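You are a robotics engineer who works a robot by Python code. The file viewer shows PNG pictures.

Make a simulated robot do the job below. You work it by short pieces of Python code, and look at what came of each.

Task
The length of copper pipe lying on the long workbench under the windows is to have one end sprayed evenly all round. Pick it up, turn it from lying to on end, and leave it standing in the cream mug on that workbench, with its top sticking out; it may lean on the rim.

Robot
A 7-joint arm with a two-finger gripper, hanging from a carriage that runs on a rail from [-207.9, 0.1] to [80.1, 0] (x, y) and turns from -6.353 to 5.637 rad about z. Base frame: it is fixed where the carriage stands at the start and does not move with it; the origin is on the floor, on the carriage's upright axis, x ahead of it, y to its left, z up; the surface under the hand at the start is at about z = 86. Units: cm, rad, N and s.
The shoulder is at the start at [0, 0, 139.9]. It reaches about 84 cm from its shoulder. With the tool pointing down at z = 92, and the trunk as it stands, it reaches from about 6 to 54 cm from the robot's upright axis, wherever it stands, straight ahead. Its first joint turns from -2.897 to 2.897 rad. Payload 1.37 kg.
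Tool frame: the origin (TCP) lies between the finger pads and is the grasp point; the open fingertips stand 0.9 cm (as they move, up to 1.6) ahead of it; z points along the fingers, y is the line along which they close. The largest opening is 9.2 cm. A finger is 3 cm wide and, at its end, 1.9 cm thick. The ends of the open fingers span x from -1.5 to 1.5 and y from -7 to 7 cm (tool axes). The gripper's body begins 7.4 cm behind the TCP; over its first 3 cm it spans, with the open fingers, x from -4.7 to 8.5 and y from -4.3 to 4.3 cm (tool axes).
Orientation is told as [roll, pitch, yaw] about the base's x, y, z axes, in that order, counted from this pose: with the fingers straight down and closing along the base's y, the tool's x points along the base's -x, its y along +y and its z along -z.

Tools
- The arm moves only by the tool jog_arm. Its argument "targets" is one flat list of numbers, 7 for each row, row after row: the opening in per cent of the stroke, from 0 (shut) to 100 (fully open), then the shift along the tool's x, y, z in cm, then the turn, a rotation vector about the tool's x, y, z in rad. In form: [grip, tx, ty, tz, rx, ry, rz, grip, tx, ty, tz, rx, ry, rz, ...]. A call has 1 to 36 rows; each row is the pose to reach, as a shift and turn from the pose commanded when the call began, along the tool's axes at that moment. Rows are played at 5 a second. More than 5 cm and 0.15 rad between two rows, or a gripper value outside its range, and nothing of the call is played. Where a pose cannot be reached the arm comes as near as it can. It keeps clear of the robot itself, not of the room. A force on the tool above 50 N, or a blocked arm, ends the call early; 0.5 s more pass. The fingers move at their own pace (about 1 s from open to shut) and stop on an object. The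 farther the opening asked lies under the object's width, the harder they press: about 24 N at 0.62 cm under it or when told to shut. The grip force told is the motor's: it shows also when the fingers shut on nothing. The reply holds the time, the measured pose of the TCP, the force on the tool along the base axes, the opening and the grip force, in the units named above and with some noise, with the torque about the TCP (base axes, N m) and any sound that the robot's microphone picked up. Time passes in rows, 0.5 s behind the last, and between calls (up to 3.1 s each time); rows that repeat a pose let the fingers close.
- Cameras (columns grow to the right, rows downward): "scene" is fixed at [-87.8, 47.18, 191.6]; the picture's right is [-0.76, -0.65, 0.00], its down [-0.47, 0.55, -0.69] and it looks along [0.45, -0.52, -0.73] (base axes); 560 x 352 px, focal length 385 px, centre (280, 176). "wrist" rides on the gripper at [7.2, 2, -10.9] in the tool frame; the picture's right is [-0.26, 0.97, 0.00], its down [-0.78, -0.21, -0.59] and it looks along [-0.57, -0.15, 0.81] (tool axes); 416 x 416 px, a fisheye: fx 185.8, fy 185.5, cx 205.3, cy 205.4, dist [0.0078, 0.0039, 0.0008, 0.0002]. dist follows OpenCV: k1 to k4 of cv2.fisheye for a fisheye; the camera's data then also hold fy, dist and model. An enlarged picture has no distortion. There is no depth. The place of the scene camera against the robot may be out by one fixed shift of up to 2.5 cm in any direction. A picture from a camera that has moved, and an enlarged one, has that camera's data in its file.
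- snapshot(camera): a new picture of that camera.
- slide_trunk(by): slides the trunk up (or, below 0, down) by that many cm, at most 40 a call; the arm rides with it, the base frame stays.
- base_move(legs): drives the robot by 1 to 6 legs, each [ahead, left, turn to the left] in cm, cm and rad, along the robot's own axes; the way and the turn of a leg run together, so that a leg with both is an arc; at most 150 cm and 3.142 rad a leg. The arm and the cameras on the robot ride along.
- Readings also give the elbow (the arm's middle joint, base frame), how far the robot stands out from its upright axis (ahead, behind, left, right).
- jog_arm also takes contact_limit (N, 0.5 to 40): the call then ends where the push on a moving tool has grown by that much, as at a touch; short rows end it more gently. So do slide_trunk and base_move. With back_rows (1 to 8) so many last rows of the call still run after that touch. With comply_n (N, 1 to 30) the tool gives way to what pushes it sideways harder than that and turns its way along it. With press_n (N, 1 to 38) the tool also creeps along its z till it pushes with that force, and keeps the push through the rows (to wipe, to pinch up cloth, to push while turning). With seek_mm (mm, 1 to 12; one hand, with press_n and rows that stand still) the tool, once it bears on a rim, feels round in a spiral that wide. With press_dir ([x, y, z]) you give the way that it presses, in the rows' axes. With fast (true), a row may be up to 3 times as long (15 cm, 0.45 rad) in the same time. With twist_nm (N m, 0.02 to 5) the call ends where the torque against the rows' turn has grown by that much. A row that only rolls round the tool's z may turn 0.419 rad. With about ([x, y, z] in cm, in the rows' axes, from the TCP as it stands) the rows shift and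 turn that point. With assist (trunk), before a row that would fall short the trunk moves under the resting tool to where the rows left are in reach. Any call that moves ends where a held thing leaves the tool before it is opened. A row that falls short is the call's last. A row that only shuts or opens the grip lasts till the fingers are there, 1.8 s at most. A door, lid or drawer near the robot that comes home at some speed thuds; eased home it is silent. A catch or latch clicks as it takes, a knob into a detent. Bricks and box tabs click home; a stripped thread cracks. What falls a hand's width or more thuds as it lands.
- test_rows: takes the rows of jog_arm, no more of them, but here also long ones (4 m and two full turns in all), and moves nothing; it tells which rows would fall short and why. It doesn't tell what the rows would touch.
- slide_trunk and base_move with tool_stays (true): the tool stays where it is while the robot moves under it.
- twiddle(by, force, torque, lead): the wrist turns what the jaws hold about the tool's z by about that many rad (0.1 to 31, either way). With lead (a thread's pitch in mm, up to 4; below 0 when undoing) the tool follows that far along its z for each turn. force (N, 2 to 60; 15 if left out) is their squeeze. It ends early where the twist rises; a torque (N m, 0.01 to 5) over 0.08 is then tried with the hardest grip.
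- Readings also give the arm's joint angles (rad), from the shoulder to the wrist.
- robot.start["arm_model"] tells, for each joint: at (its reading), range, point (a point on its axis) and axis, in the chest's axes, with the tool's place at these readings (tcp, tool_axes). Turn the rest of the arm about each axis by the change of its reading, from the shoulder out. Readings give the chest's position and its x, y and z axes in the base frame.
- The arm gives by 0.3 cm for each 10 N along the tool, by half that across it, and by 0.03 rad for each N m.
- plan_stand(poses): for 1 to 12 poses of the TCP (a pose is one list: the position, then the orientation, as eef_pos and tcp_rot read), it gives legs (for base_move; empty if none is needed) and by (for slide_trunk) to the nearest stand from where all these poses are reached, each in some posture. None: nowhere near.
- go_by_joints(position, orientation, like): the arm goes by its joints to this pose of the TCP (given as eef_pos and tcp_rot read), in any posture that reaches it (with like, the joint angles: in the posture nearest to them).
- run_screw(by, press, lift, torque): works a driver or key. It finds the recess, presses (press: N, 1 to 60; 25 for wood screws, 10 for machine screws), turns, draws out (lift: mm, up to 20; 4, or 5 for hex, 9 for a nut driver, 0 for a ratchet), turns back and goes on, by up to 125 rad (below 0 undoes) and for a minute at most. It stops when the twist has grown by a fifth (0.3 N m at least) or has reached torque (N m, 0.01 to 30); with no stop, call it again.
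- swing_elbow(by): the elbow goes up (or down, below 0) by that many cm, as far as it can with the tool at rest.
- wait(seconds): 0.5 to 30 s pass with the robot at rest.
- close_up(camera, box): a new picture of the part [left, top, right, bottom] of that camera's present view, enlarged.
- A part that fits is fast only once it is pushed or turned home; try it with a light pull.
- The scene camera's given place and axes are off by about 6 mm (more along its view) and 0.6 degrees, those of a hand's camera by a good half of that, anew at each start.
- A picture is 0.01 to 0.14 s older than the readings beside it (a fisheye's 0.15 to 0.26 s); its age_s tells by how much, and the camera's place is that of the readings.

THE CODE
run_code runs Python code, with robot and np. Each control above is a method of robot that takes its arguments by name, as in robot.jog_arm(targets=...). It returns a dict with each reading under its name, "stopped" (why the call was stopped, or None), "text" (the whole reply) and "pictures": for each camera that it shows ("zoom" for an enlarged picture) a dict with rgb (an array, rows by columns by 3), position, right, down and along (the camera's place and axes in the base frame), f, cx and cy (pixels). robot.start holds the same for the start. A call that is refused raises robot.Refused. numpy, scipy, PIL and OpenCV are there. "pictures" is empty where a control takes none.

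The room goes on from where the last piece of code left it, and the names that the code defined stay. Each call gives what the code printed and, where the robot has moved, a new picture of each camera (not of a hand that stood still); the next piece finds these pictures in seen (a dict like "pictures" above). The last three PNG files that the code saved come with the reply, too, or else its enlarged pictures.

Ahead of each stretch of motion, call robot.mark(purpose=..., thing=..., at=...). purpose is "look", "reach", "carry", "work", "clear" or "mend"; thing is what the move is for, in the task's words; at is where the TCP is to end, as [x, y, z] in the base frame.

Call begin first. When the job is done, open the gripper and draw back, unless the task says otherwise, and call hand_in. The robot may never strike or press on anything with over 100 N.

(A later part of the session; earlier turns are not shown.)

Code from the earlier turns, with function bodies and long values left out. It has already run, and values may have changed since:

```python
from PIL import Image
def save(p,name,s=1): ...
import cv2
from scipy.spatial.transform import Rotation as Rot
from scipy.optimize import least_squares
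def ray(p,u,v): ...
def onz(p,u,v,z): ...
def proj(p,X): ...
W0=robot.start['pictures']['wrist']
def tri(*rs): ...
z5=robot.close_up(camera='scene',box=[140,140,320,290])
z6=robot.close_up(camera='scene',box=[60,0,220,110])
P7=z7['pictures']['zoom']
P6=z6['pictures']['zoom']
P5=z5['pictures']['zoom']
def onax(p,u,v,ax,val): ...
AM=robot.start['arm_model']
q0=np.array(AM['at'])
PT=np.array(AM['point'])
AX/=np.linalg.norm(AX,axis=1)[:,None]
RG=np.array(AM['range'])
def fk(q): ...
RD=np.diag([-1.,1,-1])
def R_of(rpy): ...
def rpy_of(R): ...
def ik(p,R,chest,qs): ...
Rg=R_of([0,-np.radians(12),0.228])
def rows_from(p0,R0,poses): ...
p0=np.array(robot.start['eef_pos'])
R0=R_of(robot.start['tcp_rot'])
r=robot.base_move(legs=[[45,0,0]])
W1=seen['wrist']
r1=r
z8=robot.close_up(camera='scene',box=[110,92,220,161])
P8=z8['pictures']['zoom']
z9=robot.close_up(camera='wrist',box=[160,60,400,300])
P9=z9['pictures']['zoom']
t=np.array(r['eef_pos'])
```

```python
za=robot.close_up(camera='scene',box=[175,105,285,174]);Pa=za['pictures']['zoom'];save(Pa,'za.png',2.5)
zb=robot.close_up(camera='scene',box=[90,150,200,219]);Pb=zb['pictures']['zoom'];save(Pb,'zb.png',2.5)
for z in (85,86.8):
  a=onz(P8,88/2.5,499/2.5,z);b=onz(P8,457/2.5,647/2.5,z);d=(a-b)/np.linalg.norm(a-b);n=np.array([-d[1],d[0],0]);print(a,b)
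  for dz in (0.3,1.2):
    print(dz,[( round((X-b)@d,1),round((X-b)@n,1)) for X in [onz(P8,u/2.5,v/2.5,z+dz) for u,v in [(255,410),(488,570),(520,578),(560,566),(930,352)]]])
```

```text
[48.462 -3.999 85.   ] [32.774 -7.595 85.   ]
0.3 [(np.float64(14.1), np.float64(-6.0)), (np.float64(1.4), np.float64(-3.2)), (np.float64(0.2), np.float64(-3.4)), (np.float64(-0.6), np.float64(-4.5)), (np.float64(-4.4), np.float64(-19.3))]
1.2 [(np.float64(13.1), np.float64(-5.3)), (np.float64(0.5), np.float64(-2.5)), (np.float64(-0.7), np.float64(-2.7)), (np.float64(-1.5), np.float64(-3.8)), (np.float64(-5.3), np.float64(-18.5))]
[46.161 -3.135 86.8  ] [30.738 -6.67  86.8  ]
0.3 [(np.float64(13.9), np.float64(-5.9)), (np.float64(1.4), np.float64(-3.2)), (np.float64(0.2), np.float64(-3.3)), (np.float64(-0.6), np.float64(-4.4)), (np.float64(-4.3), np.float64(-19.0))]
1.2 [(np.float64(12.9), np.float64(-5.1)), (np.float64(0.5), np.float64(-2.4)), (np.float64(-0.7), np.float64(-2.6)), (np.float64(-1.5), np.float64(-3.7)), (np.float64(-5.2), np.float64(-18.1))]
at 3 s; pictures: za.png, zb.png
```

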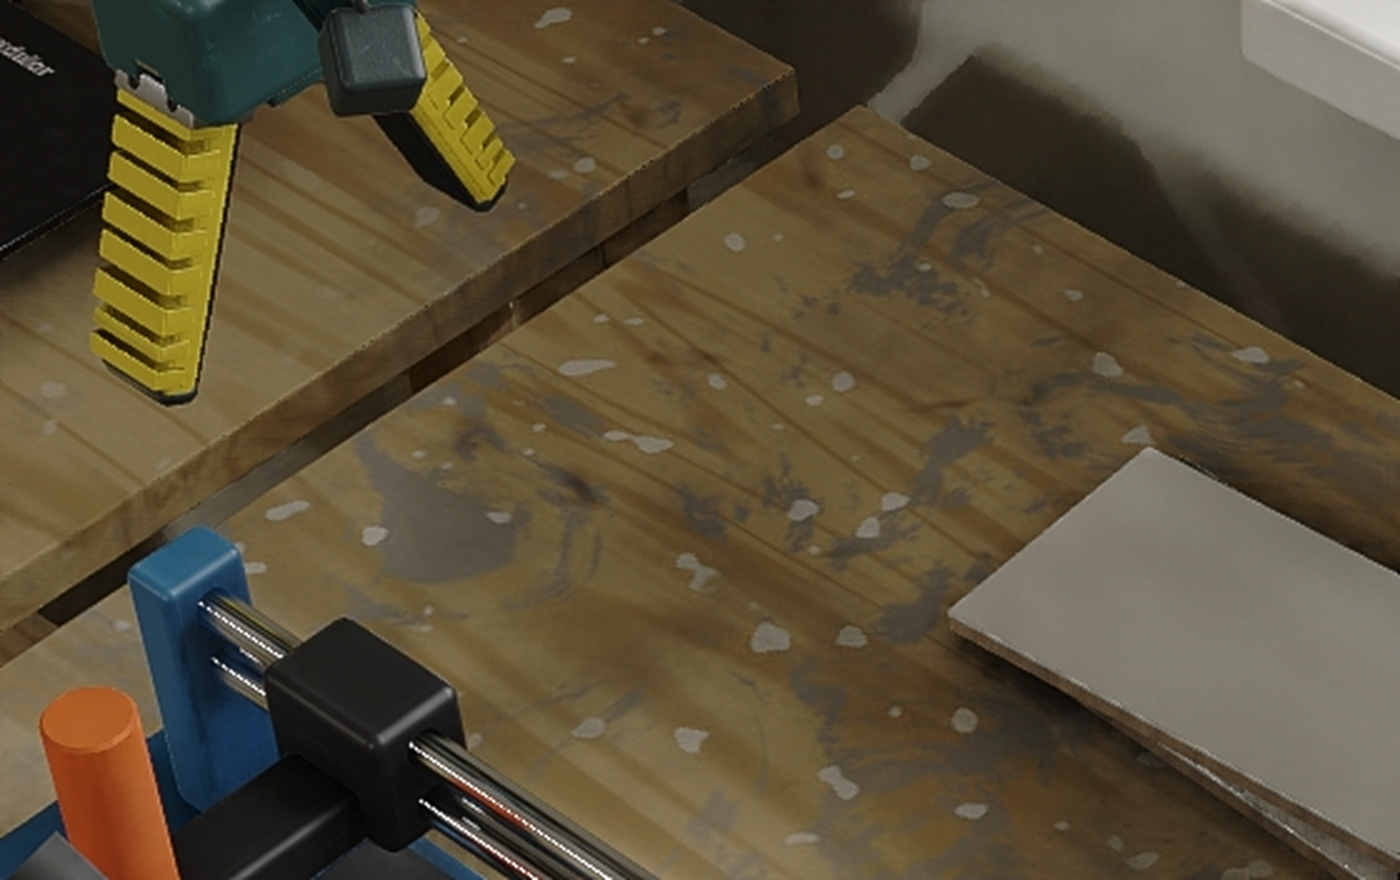

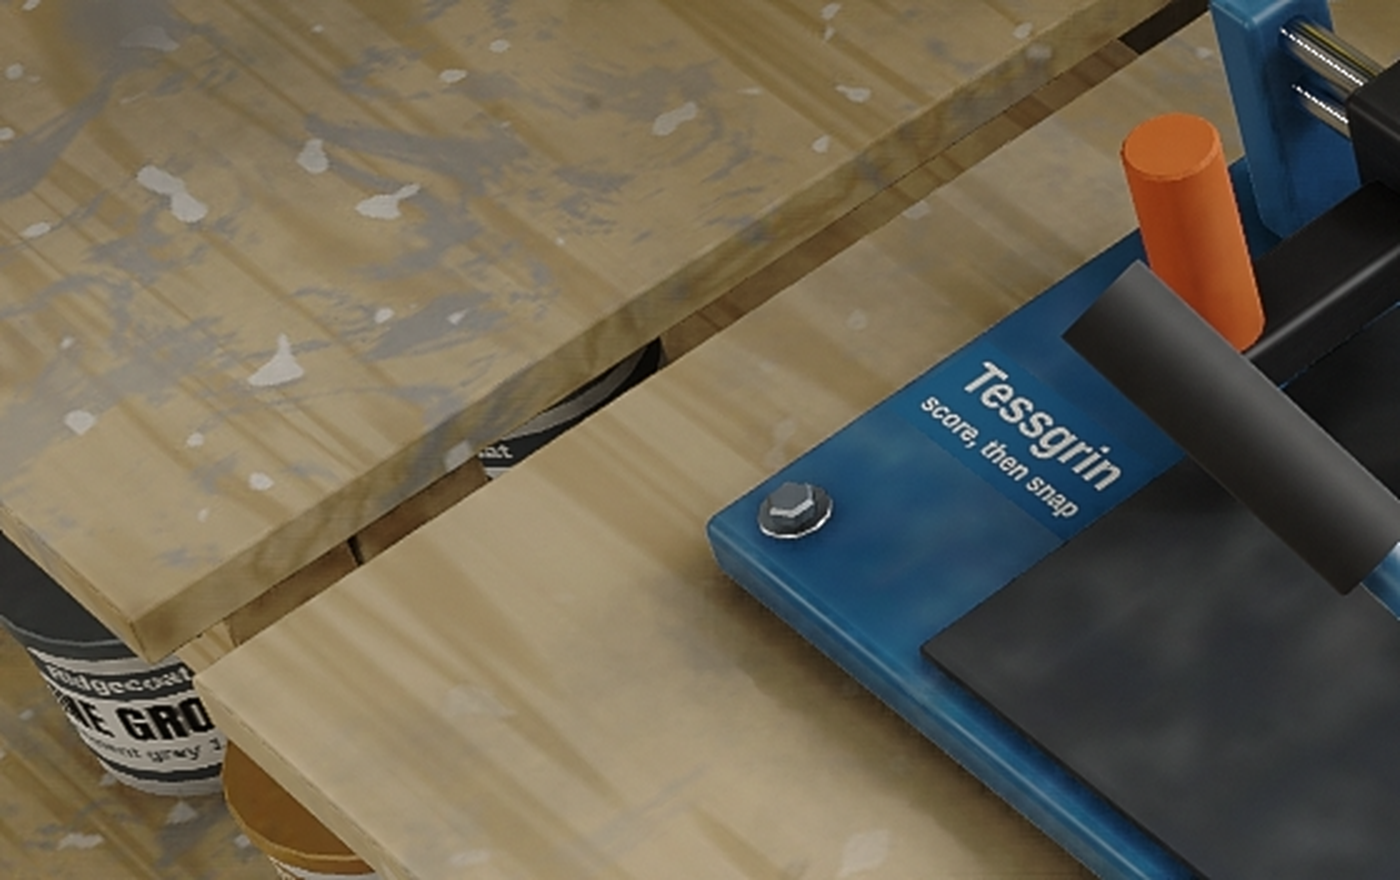

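```python
def corr(p,x):
    q=dict(p);R=Rot.from_rotvec(x[3:6]).as_matrix()
    q['position']=p['position']+x[:3]
    for k in('right','down','along'): q[k]=R@p[k]
    return q
def corrw(p,x):
    B=np.stack([p['right'],p['down'],p['along']],1) if 'B' not in p else p['B']
    return corr(p,np.r_[B@x[:3],B@x[3:6]])
C=[] # (name, plane, [(pic,u,v,is_wrist)])
def add(n,pl,*obs): C.append((n,pl,[(p,u/s,v/s,w) for p,u,v,s,w in obs]))
for n,pl,a,b in [('Ac','A',(862,105),(196,547)),('Bc','B',(792,68),(224,573)),('s1','A',(375,535),(484,413)),('s2','A',(770,638),(327,219)),('s3','A',(851,636),(288,200)),('s4','A',(691,739),(404,160)),('s5','A',(585,367),(336,467)),('s6','A',(802,511),(273,312)),('s7','A',(840,783),(349,92)),('s8','A',(287,511),(545,424)),('t1',None,(950,610),(237,170)),('t2',None,(1148,447),(113,262))]:
    add(n,pl,(Pa,*a,2.5,0),(W1,*b,2.5,1))
for n,pl,a,b in [('bolt','bolt',(793,500),(940,265)),('Bf','B',(130,622),(1001,416)),('Af','A',(195,675),(1012,379))]:
    add(n,pl,(Pb,*a,2.5,0),(W1,*b,2.5,1))
add('bolt2','bolt',(P5,1087,562,2.5,0),(W0,645,130,2.5,1))
add('t3',None,(P7,607,456,2,0),(W0,375,503,2.5,1))
t0=np.array(robot.start['eef_pos']);t1=np.array(r1['eef_pos'])
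def bundle(verbose=True):
    X0=[tri(*[ray(p,u,v) for p,u,v,w in o])[0] for n,pl,o in C]
    def f(x):
        s=x[:6];w=x[6:12];pl=dict(A=x[12],B=x[13],bolt=x[14]);fi=x[15:18];X=x[18:].reshape(-1,3)
        res=[s[:3]/1.5,s[3:]/0.01,w[:3]/0.3,w[3:]/0.006,(fi-[-1.3,5.5,-0.9])/[0.2,0.6,0.2]]
        for (n,k,o),Xi in zip(C,X):
            for p,u,v,iw in o:
                pp=corrw(p,w) if iw else corr(p,s)
                res.append((proj(pp,Xi)[0]-[u,v])/((0.7*max(1,p['f']/185.8*0.5)) if iw else 1.2))
            if k: res.append([(Xi[2]-pl[k])/0.05])
        for p,t,sc,a,b in[(P7,t0,2,(440,622),(703,392)),(P8,t1,2.5,(1003,570),(1310,375))]:
            res.append((proj(corr(p,s),[t+fi,t+fi*[1,-1,1]])-np.array([a,b])/sc).ravel()/3)
        return np.concatenate(res)
    r=least_squares(f,np.r_[np.zeros(12),86,86,88,-1.3,5.5,-0.9,np.ravel(X0)],x_scale='jac')
    sd=np.sqrt(np.diag(np.linalg.inv(r.jac.T@r.jac)))
    if verbose: print(r.x[:18],'\n',sd[:18],'\nrms',np.sqrt(np.mean(r.fun**2)),np.abs(r.fun).max())
    return r.x,{c[0]:X for c,X in zip(C,r.x[18:].reshape(-1,3))}
xb,Xs=bundle();print(Xs)
c8=corr(P8,xb[:6]);print(onz(c8,88/2.5,499/2.5,xb[13]+.75),onz(c8,457/2.5,647/2.5,xb[13]+.75))
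```

```text
[ 1.202 -0.783  2.029  0.001  0.005 -0.004 -0.211 -0.192 -0.059  0.005
 -0.003  0.003 86.215 85.566 88.454 -1.216  6.047 -0.907] 
 [0.471 0.655 0.7   0.004 0.004 0.003 0.176 0.198 0.27  0.005 0.003 0.004
 0.256 0.317 0.281 0.179 0.116 0.182] 
rms 1.3320807366049454 8.697079345389914
{'Ac': array([ 16.966, -49.674,  86.217]), 'Bc': array([ 20.841, -49.977,  85.567]), 's1': array([ 13.245, -23.324,  86.19 ]), 's2': array([  0.006, -28.059,  86.203]), 's3': array([ -1.924, -29.762,  86.209]), 's4': array([ -1.39 , -23.253,  86.204]), 's5': array([ 14.064, -33.486,  86.21 ]), 's6': array([  3.514, -33.041,  86.201]), 's7': array([ -6.207, -24.838,  86.196]), 's8': array([ 15.183, -20.934,  86.331]), 't1': array([ -4.603, -31.46 ,  87.563]), 't2': array([ -4.294, -41.317,  87.817]), 'bolt': array([ 8.185,  6.01 , 88.458]), 'Bf': array([21.643, 20.082, 85.565]), 'Af': array([17.887, 20.094, 86.193]), 'bolt2': array([-43.986, -12.166,  88.449]), 't3': array([-26.937, -32.473,  86.117])}
[49.038 -5.295 86.316] [33.405 -8.864 86.316]
at 3 s; pictures: none, as the robot has not moved
```

```python
C=[c for c in C if c[0]!='t3']
xb,Xs=bundle()
c8=corr(P8,xb[:6]);E1=onz(c8,88/2.5,499/2.5,xb[13]+.75);E0=onz(c8,457/2.5,647/2.5,xb[13]+.75);print(E0,E1)
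d=(E1-E0)/np.linalg.norm(E1-E0);yaw=np.arctan2(d[1],d[0]);G=E1-2.6*d;print(G,yaw)
from scipy.spatial.transform import Slerp
def ease(n): 
    s=np.arange(1,n+1)/n;return s*s*(3-2*s)
def state(r): return np.array(r['eef_pos']),R_of(r['tcp_rot'])
def bez(P,s):
    P=[np.array(p,float) for p in P]
    while len(P)>1: P=[a*(1-s)+b*s for a,b in zip(P,P[1:])]
    return P[0]
def slerp(Ra,Rb,s): return Ra@Rot.from_rotvec(s*Rot.from_matrix(Ra.T@Rb).as_rotvec()).as_matrix()
p0,R0=state(r1);chest=np.array(r1['chest position'])
for a in (0,6,10):
    Rg=R_of([0,np.radians(a),yaw]);pre=G+[0,0,1]-7*Rg[:,2]
    poses=[(100-58*s,bez([p0,[30,-17,100],[pre[0]-1,pre[1]-6,98],pre],s),slerp(R0,Rg,s)) for s in ease(20)]
    print(a,Rg[:,2],robot.test_rows(targets=rows_from(p0,R0,poses+[(42,G+[0,0,1],Rg)]))['text'])
    q=np.array(r1['joint angles'])
    for i,(g,p,R) in enumerate(poses+[(42,G+[0,0,1],Rg)]):
        q,e,pts=ik(p,R,chest,q)
        if a==6 and i%2 or i>=19: print(i,p.round(1),q.round(2),round(e,2),pts[2].round(0),pts[3].round(0))
```

```text
[ 1.216 -0.818  2.013  0.001  0.005 -0.004 -0.208 -0.197 -0.065  0.005
 -0.003  0.003 86.226 85.577 88.467 -1.213  6.045 -0.907] 
 [0.483 0.706 0.71  0.004 0.004 0.003 0.177 0.201 0.273 0.005 0.003 0.004
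 0.27  0.329 0.298 0.18  0.117 0.182] 
rms 1.3581405137196703 8.69753079952434
[33.387 -8.859 86.327] [49.015 -5.289 86.327]
[46.481 -5.868 86.327] 0.22454582545973553
0 [ 0.  0. -1.] every row is in reach
19 [46.5 -5.9 94.3] [-0.09 -1.15  0.04  2.57  0.   -1.45 -0.13] 0.08 [ 30.  -1. 134.] [ 18.  -3. 124.]
20 [46.5 -5.9 87.3] [-0.6  -1.11 -0.06  2.36 -0.   -1.18  0.38] 0.0 [ 33.  -8. 133.] [ 22. -15. 124.]
6 [-0.102 -0.023 -0.995] every row is in reach
1 [ 12.6 -20.6 100.1] [ 2.41 -0.12  0.69  1.45  0.   -2.01 -2.42] 0.0 [ 46.   1. 125.] [ 37.  -6. 113.]
3 [ 16.8 -19.7 100. ] [ 2.34 -0.33  0.8   1.55 -0.01 -2.01 -2.37] 0.0 [ 48.   4. 125.] [ 41.  -4. 113.]
5 [ 22.8 -18.2  99.8] [ 2.21 -0.56  0.82  1.76 -0.02 -2.   -2.27] 0.0 [ 49.   6. 127.] [ 45.   1. 113.]
7 [ 29.5 -16.3  99.3] [ 2.   -0.79  0.78  1.98 -0.03 -1.95 -2.09] 0.0 [ 49.  10. 129.] [ 47.   7. 113.]
9 [ 35.8 -14.1  98.5] [ 1.66 -1.01  0.7   2.16 -0.05 -1.84 -1.78] 0.0 [ 45.  13. 132.] [ 45.  14. 116.]
11 [ 41.  -11.8  97.6] [ 1.17 -1.15  0.6   2.28 -0.07 -1.73 -1.32] 0.0 [ 39.  13. 134.] [ 37.  18. 119.]
13 [44.5 -9.5 96.5] [ 0.63 -1.15  0.41  2.39 -0.06 -1.69 -0.81] 0.0 [ 33.   8. 134.] [ 26.  13. 120.]
15 [46.4 -7.6 95.4] [ 0.2  -1.15  0.3   2.43 -0.04 -1.66 -0.4 ] 0.0 [ 30.   3. 134.] [ 21.   5. 121.]
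17 [47.1 -6.2 94.6] [-0.09 -1.15  0.24  2.44 -0.01 -1.63 -0.13] 0.0 [ 30.  -1. 134.] [ 20.  -2. 121.]
19 [47.2 -5.7 94.3] [-0.2  -1.15  0.21  2.45 -0.   -1.62 -0.02] 0.0 [ 30.  -3. 134.] [ 20.  -5. 122.]
20 [46.5 -5.9 87.3] [-0.2  -1.06  0.13  2.25 -0.   -1.42 -0.03] 0.0 [ 31.  -3. 132.] [ 21.  -5. 120.]
10 [-0.169 -0.039 -0.985] every row is in reach
19 [47.7 -5.6 94.2] [-0.21 -1.15  0.35  2.35 -0.   -1.73 -0.01] 0.0 [ 30.  -3. 134.] [ 22.  -5. 120.]
20 [46.5 -5.9 87.3] [-0.21 -1.07  0.26  2.16 -0.   -1.52 -0.02] 0.0 [ 31.  -3. 133.] [ 22.  -5. 119.]
at 3 s; pictures: scene, wrist
```

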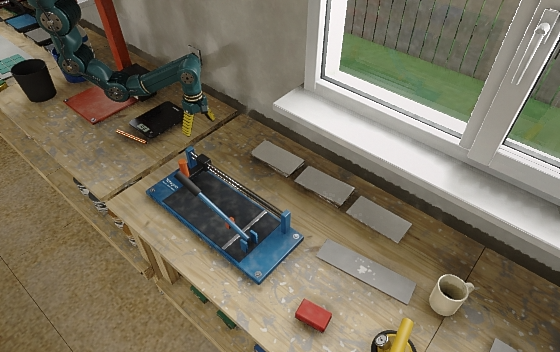

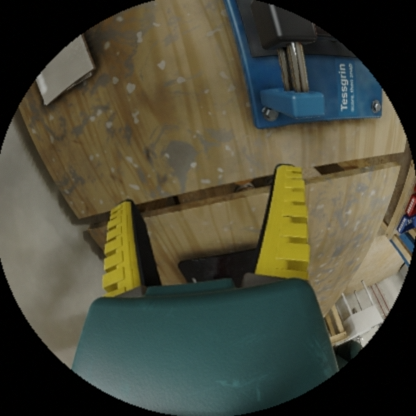

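```python
Rg=R_of([0,np.radians(9),yaw]);pre=G+[0,0,1]-6.5*Rg[:,2]
ss=[1-(1-s)**1.25 for s in ease(24)]
poses=[(100-58*s,bez([p0,[28,-16,100],[pre[0]-1,pre[1]-5,98],pre],s),slerp(R0,Rg,s)) for s in ss]
rows=rows_from(p0,R0,poses)
t=robot.test_rows(targets=rows)['text'];print(t)
if 'every row' in t:
    robot.mark(purpose='reach',thing='copper pipe',at=[float(x) for x in pre])
    r2=robot.jog_arm(targets=rows);print(pre,rpy_of(Rg));print(r2['text'])
```

```text
every row is in reach
[47.472 -5.642 93.747] [-0.     0.157  0.225]
time_s: 7.7
eef_pos: [47.38, -5.74, 93.59]
tcp_rot: [-0.001, 0.153, 0.224]
ft_force: [-0.7, 0.2, 0.3]
moment: [-0.04, -0.03, 0.0]
width: 3.94
finger_force: 2.9
joint angles: [-0.185, -1.143, 0.3, 2.368, -0.005, -1.679, -0.033]
elbow: [21.23, -4.26, 120.49]
joints allow a turn about the tool's z of: [2.967, -2.967]
trunk travel left (down, up): [-59.8, 6.2]
robot x, y, heading: [44.26, 0.22, 0.006]
stands out: [27.8, 29.8, 9.4, 12.7]
chest position: [44.25, -0.1, 139.97]
chest axes: [[1.0, 0.0049, 0.0], [-0.0049, 1.0, 0.0], [0.0, 0.0, 1.0]]
at 8 s; pictures: scene, wrist
```

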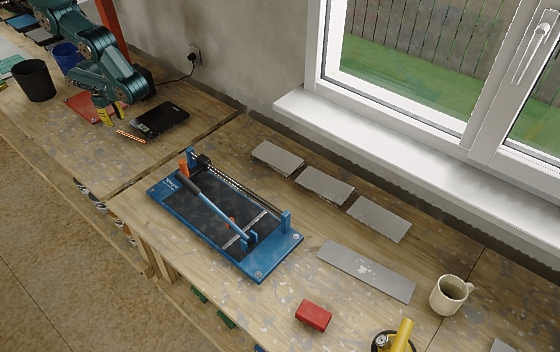

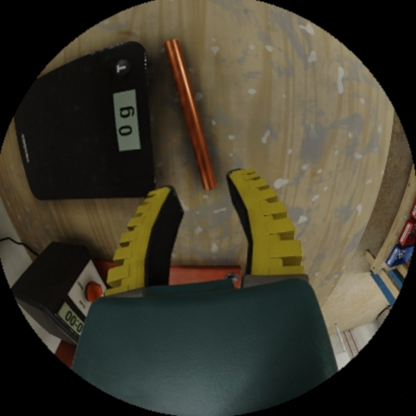

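```python
W2=seen['wrist'];S2=seen['scene']
zc=robot.close_up(camera='wrist',box=[100,25,300,225]);Pc=zc['pictures']['zoom'];save(Pc,'zc.png',2.5)
zd=robot.close_up(camera='scene',box=[80,95,174,154]);Pd=zd['pictures']['zoom'];save(Pd,'zd.png',2.5)
save(W2,'w.png',2.5)
print(proj(Pc,[E0,E1])*2.5, W2['position'])
```

```text
[[412.151 292.18 ]
 [575.583 899.298]] [ 41.7   -4.91 105.52]
at 8 s; pictures: zc.png, zd.png, w.png
```

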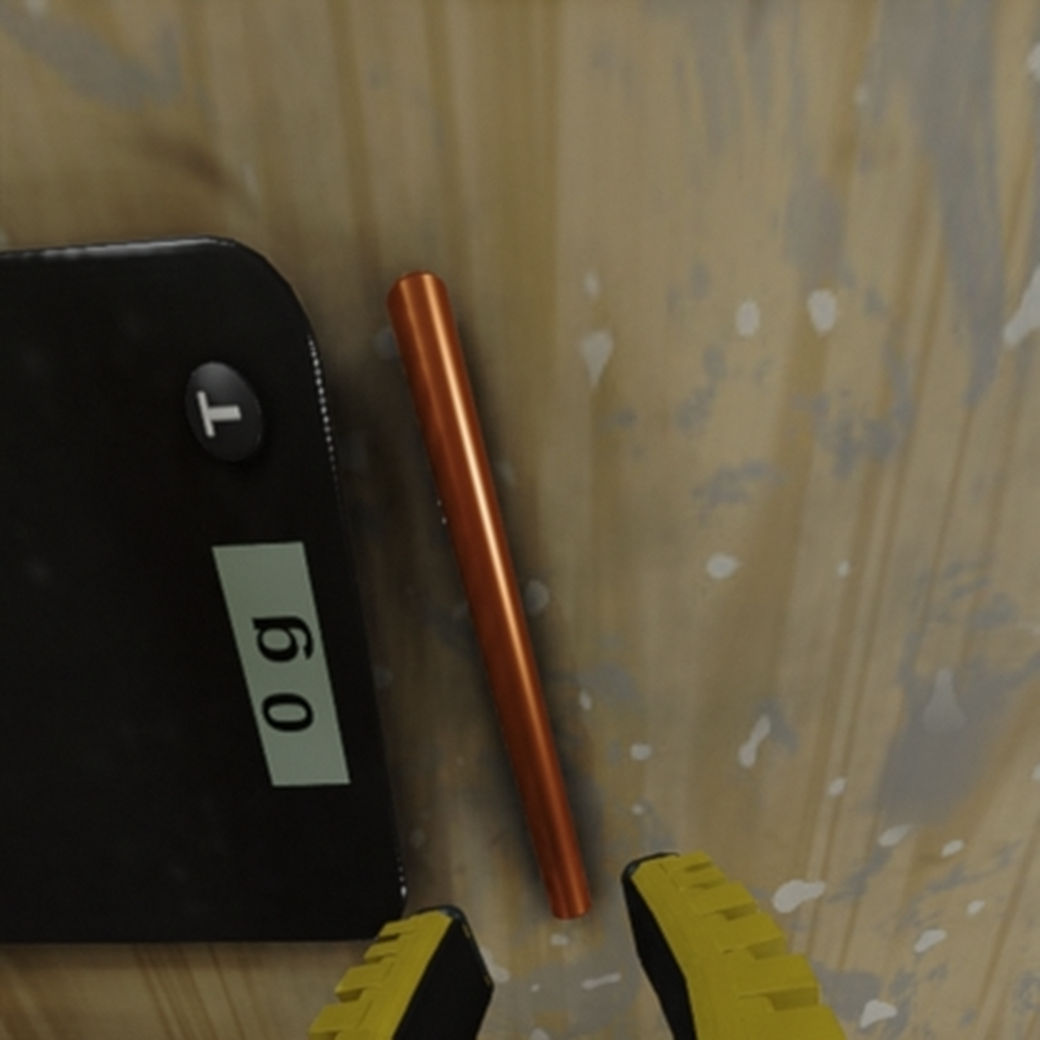

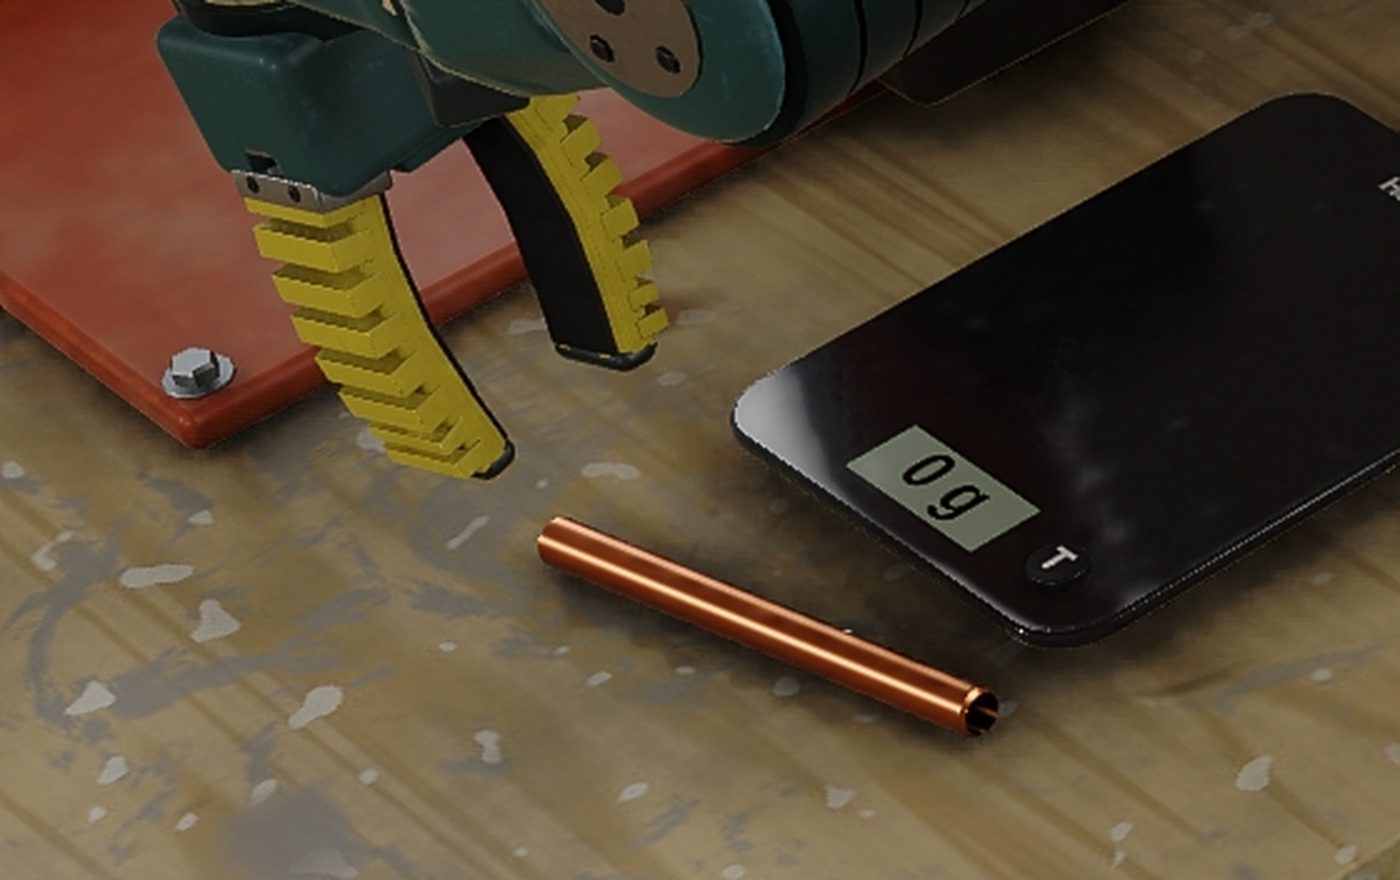

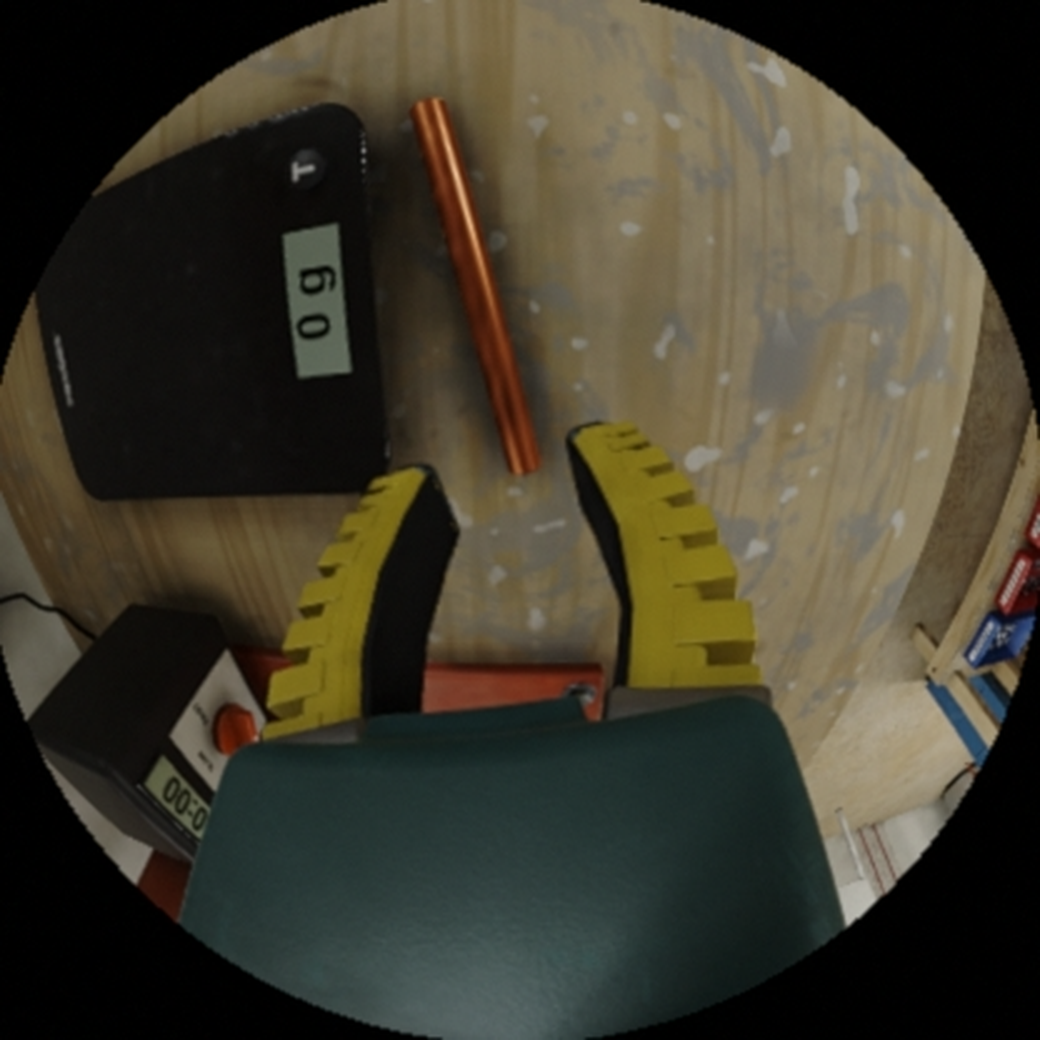

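```python
for n,pl,a,b in [('p1','B',(632,792),(722,566)),('p2','B',(598,679),(640,751)),('p3','B',(316,706),(798,895)),('p4','B',(368,776),(837,787)),('p5','B',(838,797),(597,350)),('p6','B',(186,822),(952,848)),('p7','B',(114,769),(930,940)),('p8','B',(466,533),(602,981)),('p9','B',(447,647),(637,809)),('p10','B',(733,872),(748,318)),
  ('d1','disp',(916,425),(273,786)),('d2','disp',(846,466),(350,783)),('d3','disp',(971,551),(302,542)),('d4','disp',(1041,509),(213,547)),('T',None,(1058,558),(217,412)),('E0','pipe',(981,713),(416,289)),('E1','pipe',(551,540),(571,911))]:
    add(n,pl if pl=='B' else None,(Pd,*a,2.5,0),(Pc,*b,2.5,1))
C=[c for c in C if c[0] not in('s8',)]
xb,Xs=bundle();print({k:v for k,v in Xs.items() if k[0] in 'dTE'})
cc=corrw(Pc,xb[6:12]);p2,R2=state(r2)
for cam in (Pc,cc):
  for z in (86.4,86.8):
    a=onz(cam,416/2.5,289/2.5,z);b=onz(cam,571/2.5,911/2.5,z);print(a,b,np.linalg.norm(a-b),np.arctan2(*(b-a)[[1,0]]),np.linalg.norm(onz(cam,551/2.5,908/2.5,z)-onz(cam,591/2.5,903/2.5,z)))
cd=corr(Pd,xb[:6])
for s,w in [((615,355),(459,917)),((556,345),(493,985)),((508,445),(626,872))]:
    X,e=tri(ray(cd,s[0]/2.5,s[1]/2.5),ray(cc,w[0]/2.5,w[1]/2.5));print(R2.T@(X-p2),e)
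```

```text
[ 0.364 -0.838  0.086 -0.006 -0.007 -0.002  0.04  -0.011 -0.028  0.009
 -0.005 -0.012 86.103 85.932 88.552 -1.302  6.016 -0.913] 
 [0.362 0.557 0.582 0.003 0.003 0.003 0.174 0.191 0.262 0.004 0.003 0.003
 0.257 0.245 0.278 0.175 0.114 0.181] 
rms 2.2653611397457656 22.168215045672973
{'d1': array([ 44.4  , -15.062,  87.449]), 'd2': array([ 44.372, -12.556,  87.404]), 'd3': array([ 38.16 , -12.495,  87.616]), 'd4': array([ 38.178, -14.94 ,  87.644]), 'T': array([ 35.634, -13.793,  87.975]), 'E0': array([33.251, -8.957, 86.638]), 'E1': array([49.171, -5.583, 86.508])}
[33.37  -8.744 86.4  ] [49.443 -5.468 86.4  ] 16.403283140352254 0.2010545853496697 1.4875838952911105
[33.545 -8.664 86.8  ] [49.281 -5.456 86.8  ] 16.060118221098026 0.20105458534966977 1.4564628932975738
[33.146 -8.988 86.4  ] [49.232 -5.551 86.4  ] 16.449528679892317 0.2104632494684895 1.4851315338561966
[33.324 -8.902 86.8  ] [49.075 -5.537 86.8  ] 16.105722421357672 0.21046324946848963 1.4540912818208258
[ 0.922 -2.335  1.05 ] [0.11, 0.11]
[-1.303 -2.18   1.017] [0.11, 0.11]
[1.089 1.986 1.113] [0.1, 0.1]
at 8 s; pictures: none, as the robot has not moved
```

```python
Pc['B']=np.stack([W2['right'],W2['down'],W2['along']],1);print(Pc['along'],W2['along'],Pc['f'])
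def errs(xb):
    return {n:tri(*[ray(corrw(p,xb[6:12]) if w else corr(p,xb[:6]),u,v) for p,u,v,w in o]) for n,pl,o in C}
for k,v in errs(xb).items(): print(k,v)
```

```text
[ 0.462 -0.054 -0.885] [ 0.462 -0.054 -0.885] 221.8
Ac (array([ 17.68 , -50.294,  86.003]), [0.1, 0.1])
Bc (array([ 21.777, -50.779,  85.051]), [0.18, 0.18])
s1 (array([ 13.507, -23.496,  85.983]), [0.03, 0.03])
s2 (array([  0.168, -28.278,  86.107]), [0.01, 0.01])
s3 (array([ -1.771, -29.976,  86.177]), [0.02, 0.02])
s4 (array([ -1.297, -23.416,  86.176]), [0.03, 0.03])
s5 (array([ 14.504, -33.825,  85.973]), [0.04, 0.04])
s6 (array([  3.804, -33.374,  85.978]), [0.04, 0.04])
s7 (array([ -6.117, -25.052,  86.111]), [0.01, 0.01])
t1 (array([ -4.454, -31.684,  87.568]), [0.11, 0.11])
t2 (array([ -4.06 , -41.593,  87.868]), [0.15, 0.15])
bolt (array([ 7.92 ,  5.735, 88.586]), [0.14, 0.14])
Bf (array([21.232, 19.748, 85.741]), [0.01, 0.01])
Af (array([17.622, 19.728, 86.111]), [0.07, 0.07])
bolt2 (array([-43.984, -12.193,  88.397]), [0.01, 0.01])
p1 (array([38.81 , -1.117, 85.857]), [0.11, 0.11])
p2 (array([43.763, -3.269, 85.781]), [0.11, 0.11])
p3 (array([48.749,  2.589, 85.924]), [0.17, 0.17])
p4 (array([44.998,  3.264, 85.9  ]), [0.15, 0.15])
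p5 (array([34.204, -4.69 , 85.901]), [0.07, 0.07])
p6 (array([47.113,  7.542, 85.925]), [0.14, 0.14])
p7 (array([50.546,  7.678, 86.005]), [0.16, 0.16])
p8 (array([52.447, -4.496, 85.728]), [0.15, 0.15])
p9 (array([46.163, -2.065, 86.664]), [1.35, 1.35])
p10 (array([33.814, -1.008, 85.91 ]), [0.1, 0.1])
d1 (array([ 44.398, -15.057,  87.452]), [0.0, 0.0])
d2 (array([ 44.363, -12.569,  87.423]), [0.05, 0.05])
d3 (array([ 38.155, -12.507,  87.63 ]), [0.03, 0.03])
d4 (array([ 38.175, -14.944,  87.653]), [0.01, 0.01])
T (array([ 35.636, -13.782,  87.97 ]), [0.02, 0.02])
E0 (array([33.244, -8.984, 86.656]), [0.05, 0.05])
E1 (array([49.164, -5.59 , 86.51 ]), [0.05, 0.05])
at 8 s; pictures: none, as the robot has not moved
```

```python
C=[c for c in C if c[0] not in('p9','t2','t1','Bc')]
xb,Xs=bundle();print({k:v for k,v in Xs.items() if k[0] in 'dTE'})
cc=corrw(Pc,xb[6:12])
for z in (xb[13]+.75,86.75):
    a=onz(cc,416/2.5,289/2.5,z);b=onz(cc,571/2.5,911/2.5,z);print(a,b,np.linalg.norm(a-b),np.arctan2(*(b-a)[[1,0]]))
cd=corr(Pd,xb[:6])
for s,w in [((615,355),(459,917)),((556,345),(493,985)),((508,445),(626,872))]:
    X,e=tri(ray(cd,s[0]/2.5,s[1]/2.5),ray(cc,w[0]/2.5,w[1]/2.5));print(R2.T@(X-p2),e)
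```

```text
[-0.189 -1.343  0.062 -0.003 -0.01   0.001 -0.061 -0.098  0.001  0.005
  0.    -0.006 86.188 86.012 88.61  -1.283  6.004 -0.912] 
 [0.371 0.575 0.612 0.003 0.003 0.003 0.174 0.195 0.262 0.005 0.003 0.004
 0.262 0.246 0.28  0.175 0.114 0.181] 
rms 0.3519109924554667 1.3900207326527674
{'d1': array([ 44.293, -14.75 ,  87.816]), 'd2': array([ 44.274, -12.299,  87.777]), 'd3': array([ 38.205, -12.292,  87.844]), 'd4': array([ 38.217, -14.697,  87.859]), 'T': array([ 35.715, -13.585,  88.148]), 'E0': array([33.362, -8.823, 86.792]), 'E1': array([49.095, -5.454, 86.791])}
[33.349 -8.823 86.762] [49.07  -5.516 86.762] 16.06504744892248 0.20730879020406837
[33.343 -8.825 86.75 ] [49.075 -5.516 86.75 ] 16.075635300012877 0.20730879020406828
[ 1.125 -2.086  0.673] [0.01, 0.01]
[-1.068 -1.937  0.65 ] [0.03, 0.03]
[1.112 2.084 0.918] [0.05, 0.05]
at 8 s; pictures: none, as the robot has not moved
```

```python
ze=robot.close_up(camera='wrist',box=[130,130,290,290]);Pe=ze['pictures']['zoom'];Pe['B']=Pc['B'];save(Pe,'ze.png',2.5)
def rectify(P,o,ex,ey,xr,yr,s=80,name='r.png',grid=1):
    xs=np.arange(xr[0],xr[1],1/s);ys=np.arange(yr[0],yr[1],1/s);XX,YY=np.meshgrid(xs,ys)
    uv=proj(P,o+XX.reshape(-1,1)*ex+YY.reshape(-1,1)*ey).reshape(*XX.shape,2).astype(np.float32)-0.5
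    im=cv2.remap(np.asarray(P['rgb']).astype(np.uint8),uv[...,0],uv[...,1],cv2.INTER_CUBIC)
    im=(255*(im/255.)**0.7).astype(np.uint8)
    for x in np.arange(np.ceil(xr[0]),xr[1],grid):
        u=int((x-xr[0])*s);cv2.line(im,(u,0),(u,im.shape[0]),(0,255,255),1);cv2.putText(im,'%g'%x,(u+2,14),0,0.5,(255,255,255))
    for y in np.arange(np.ceil(yr[0]),yr[1],grid):
        v=int((y-yr[0])*s);cv2.line(im,(0,v),(im.shape[1],v),(0,255,255),1);cv2.putText(im,'%g'%y,(2,v-2),0,0.5,(255,255,255))
    Image.fromarray(im).save(name)
rectify(corrw(Pe,xb[6:12]),p2+1.4*R2[:,0],R2[:,1],R2[:,2],(-7,7),(-5,3))
```

```text
at 8 s; pictures: ze.png, r.png
```

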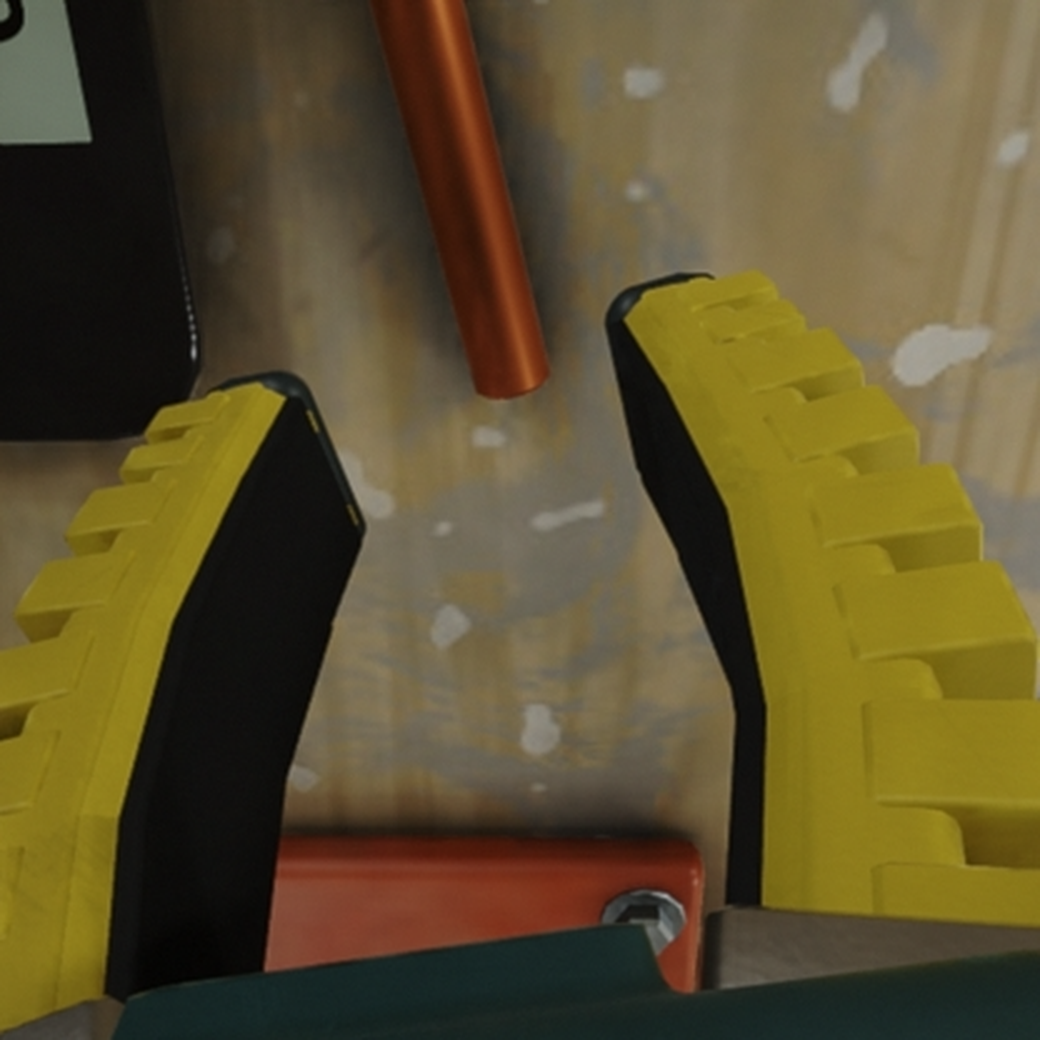

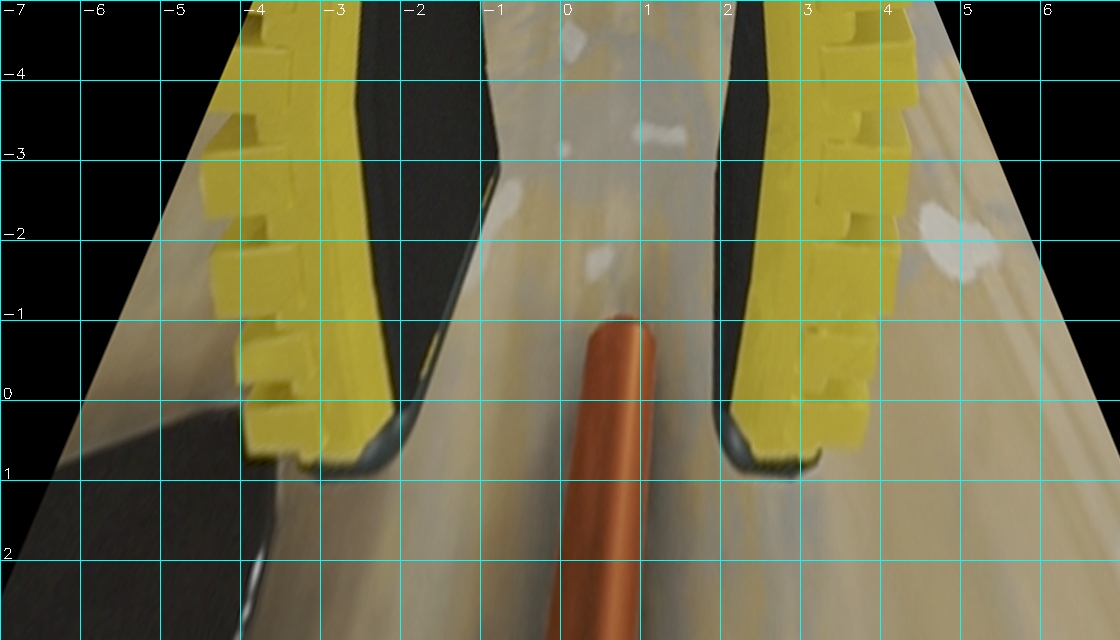

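```python
E0=np.array([33.35,-8.81,86.76]);E1=np.array([49.12,-5.49,86.76]);d=(E1-E0)/np.linalg.norm(E1-E0);yaw=np.arctan2(d[1],d[0])
Rg=R_of([0,np.radians(7),yaw]);G=E1-2.35*d;G[2]=87.45
pc,Rc=poses[-1][1],poses[-1][2]   # commanded pose
zs=[93.3,92.8,92.3,91.8,91.3,90.8,90.3,89.8,89.3,88.85,88.45,88.15,87.9,87.72,87.57,87.45]
ps=[]
for z in zs:
    s=min(1,(pc[2]-z)/(pc[2]-88.85));p=pc+(G-pc)*s;p[2]=z
    ps.append((42-8*s,p,slerp(Rc,Rg,s)))
rows=rows_from(pc,Rc,ps)
t=robot.test_rows(targets=rows)['text'];print(t)
if 'every row' in t:
    robot.mark(purpose='reach',thing='copper pipe',at=[float(x) for x in G])
    r3=robot.jog_arm(targets=rows,contact_limit=3.5);print(G,rpy_of(Rg));print(r3['text'])
    zd2=robot.close_up(camera='scene',box=[80,95,174,154]);save(zd2['pictures']['zoom'],'zd.png',2.5)
    ze2=robot.close_up(camera='wrist',box=[130,130,290,290]);save(ze2['pictures']['zoom'],'ze.png',2)
```

```text
every row is in reach
[46.82  -5.974 87.45 ] [-0.     0.122  0.207]
time_s: 11.3
eef_pos: [46.87, -5.98, 87.67]
tcp_rot: [0.004, 0.128, 0.212]
ft_force: [0.3, 0.2, -0.2]
moment: [-0.05, -0.01, 0.02]
width: 3.18
finger_force: 2.6
joint angles: [-0.112, -1.07, 0.225, 2.197, -0.009, -1.48, -0.096]
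elbow: [21.3, -2.59, 119.4]
joints allow a turn about the tool's z of: [3.142, -2.967]
trunk travel left (down, up): [-59.8, 6.2]
robot x, y, heading: [44.26, 0.22, 0.006]
stands out: [27.8, 29.3, 9.4, 12.7]
chest position: [44.25, -0.1, 139.97]
chest axes: [[1.0, 0.005, 0.0], [-0.005, 1.0, 0.0], [0.0, 0.0, 1.0]]
stopped in row 16: the force on the tool changed by as much as was asked; the commanded pose now lies on the row's line, as far along as the tool got
at 11 s; pictures: scene, wrist, zd.png, ze.png
```

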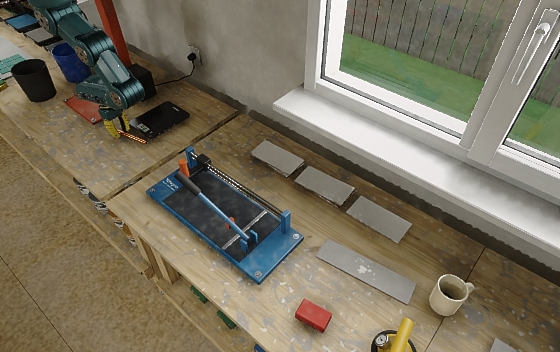

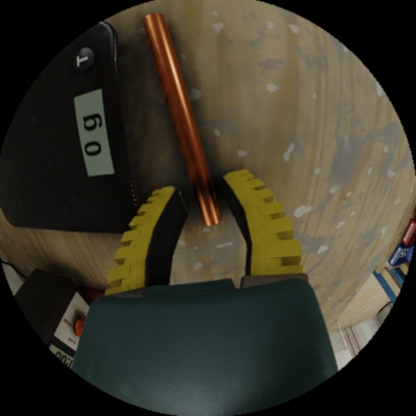

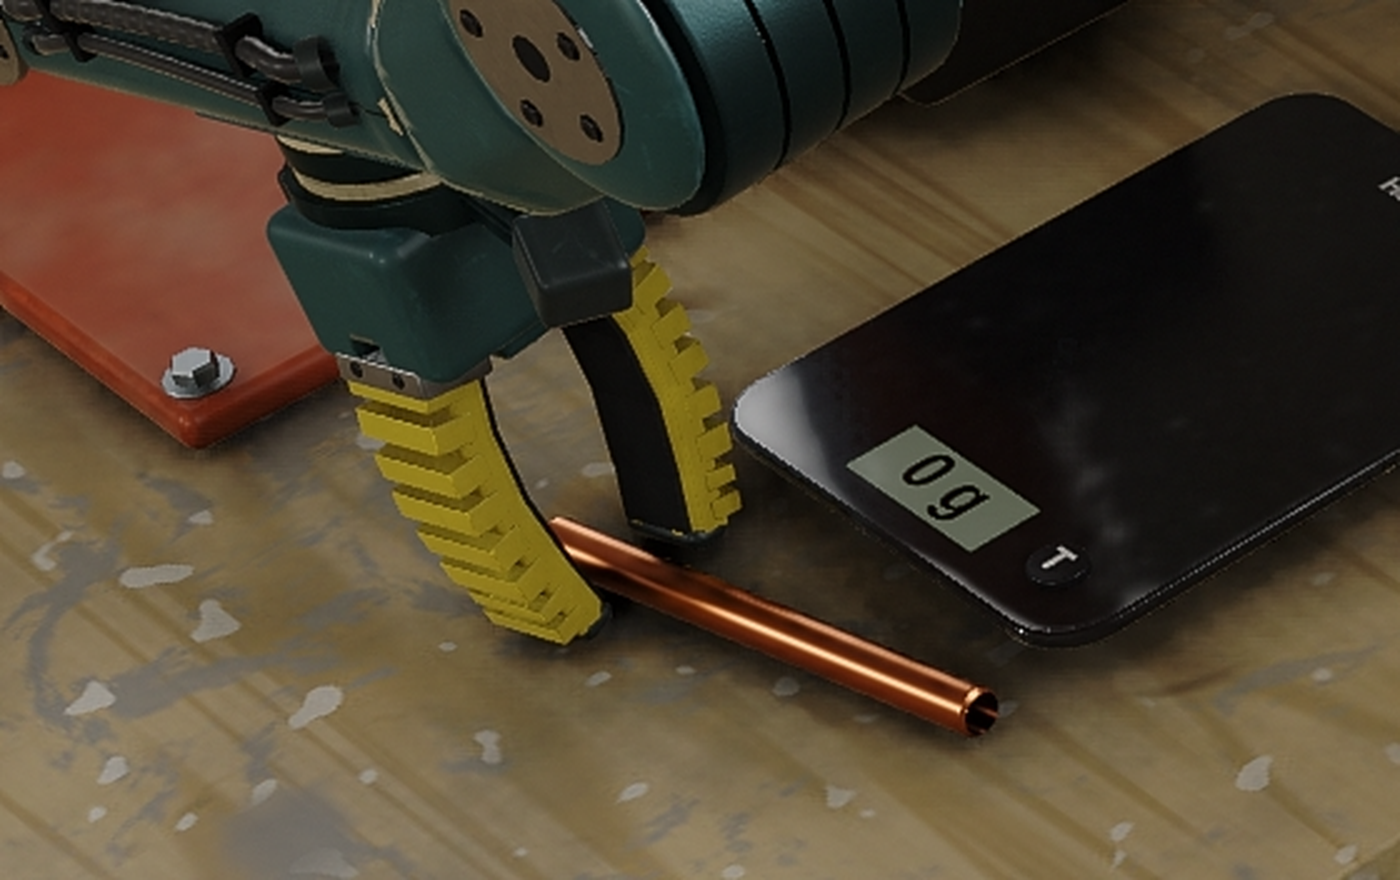

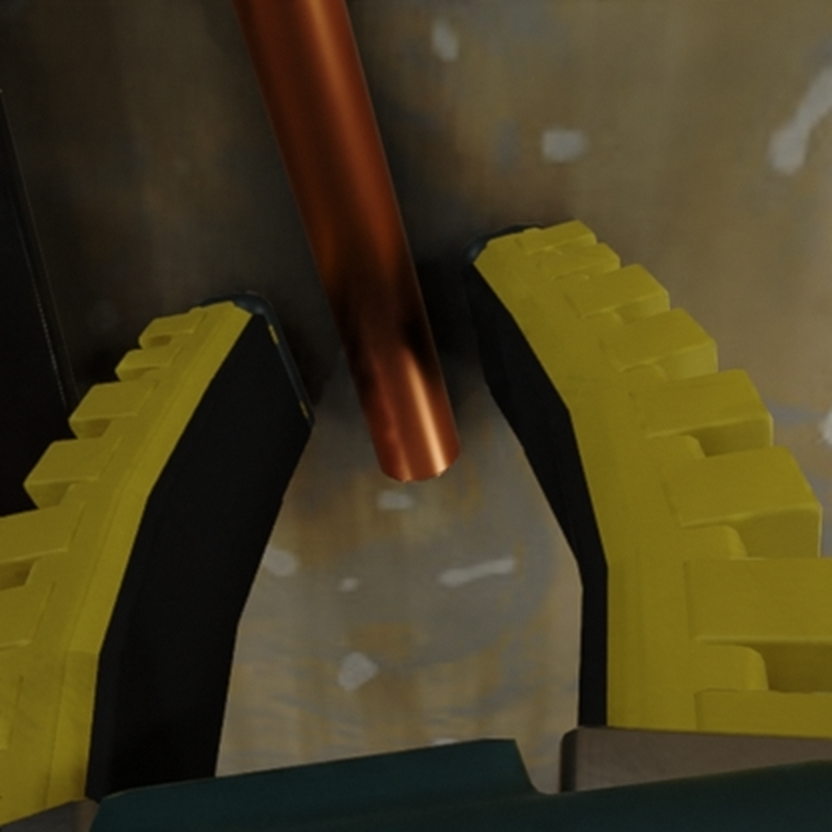

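```python
p3,R3=state(r3);pc=G.copy();pc[2]=87.65;Rc=Rg
Rg2=R_of([0,np.radians(2),yaw]);G2=pc+[0,0,-0.12]
ps=[(34-12*s,pc+(G2-pc)*s,slerp(Rc,Rg2,s)) for s in (0.2,0.5,0.8,1)]+[(12,G2,Rg2),(0,G2,Rg2)]
rows=rows_from(pc,Rc,ps)
t=robot.test_rows(targets=rows)['text'];print(t)
if 'every row' in t:
    robot.mark(purpose='reach',thing='copper pipe',at=[float(x) for x in G2])
    r4=robot.jog_arm(targets=rows);print(r4['text'])
    zd2=robot.close_up(camera='scene',box=[80,95,174,154]);save(zd2['pictures']['zoom'],'zd.png',2.5)
    ze2=robot.close_up(camera='wrist',box=[130,130,290,290]);save(ze2['pictures']['zoom'],'ze.png',2)
```

```text
every row is in reach
time_s: 13.9
eef_pos: [46.95, -5.88, 87.64]
tcp_rot: [0.001, 0.036, 0.206]
ft_force: [-0.7, 0.7, 4.3]
mean force: [-0.75, 0.13, 3.46]
moment: [-0.01, 0.02, -0.02]
width: 0.94
finger_force: 22.2
joint angles: [-0.079, -1.1, 0.159, 2.251, -0.003, -1.346, -0.122]
elbow: [20.15, -1.75, 121.04]
joints allow a turn about the tool's z of: [3.142, -2.793]
trunk travel left (down, up): [-59.8, 6.2]
robot x, y, heading: [44.26, 0.22, 0.006]
stands out: [27.8, 30.7, 9.4, 12.7]
chest position: [44.24, -0.1, 139.97]
chest axes: [[1.0, 0.005, -0.0001], [-0.005, 1.0, 0.0], [0.0001, 0.0, 1.0]]
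at 14 s; pictures: scene, wrist, zd.png, ze.png
```

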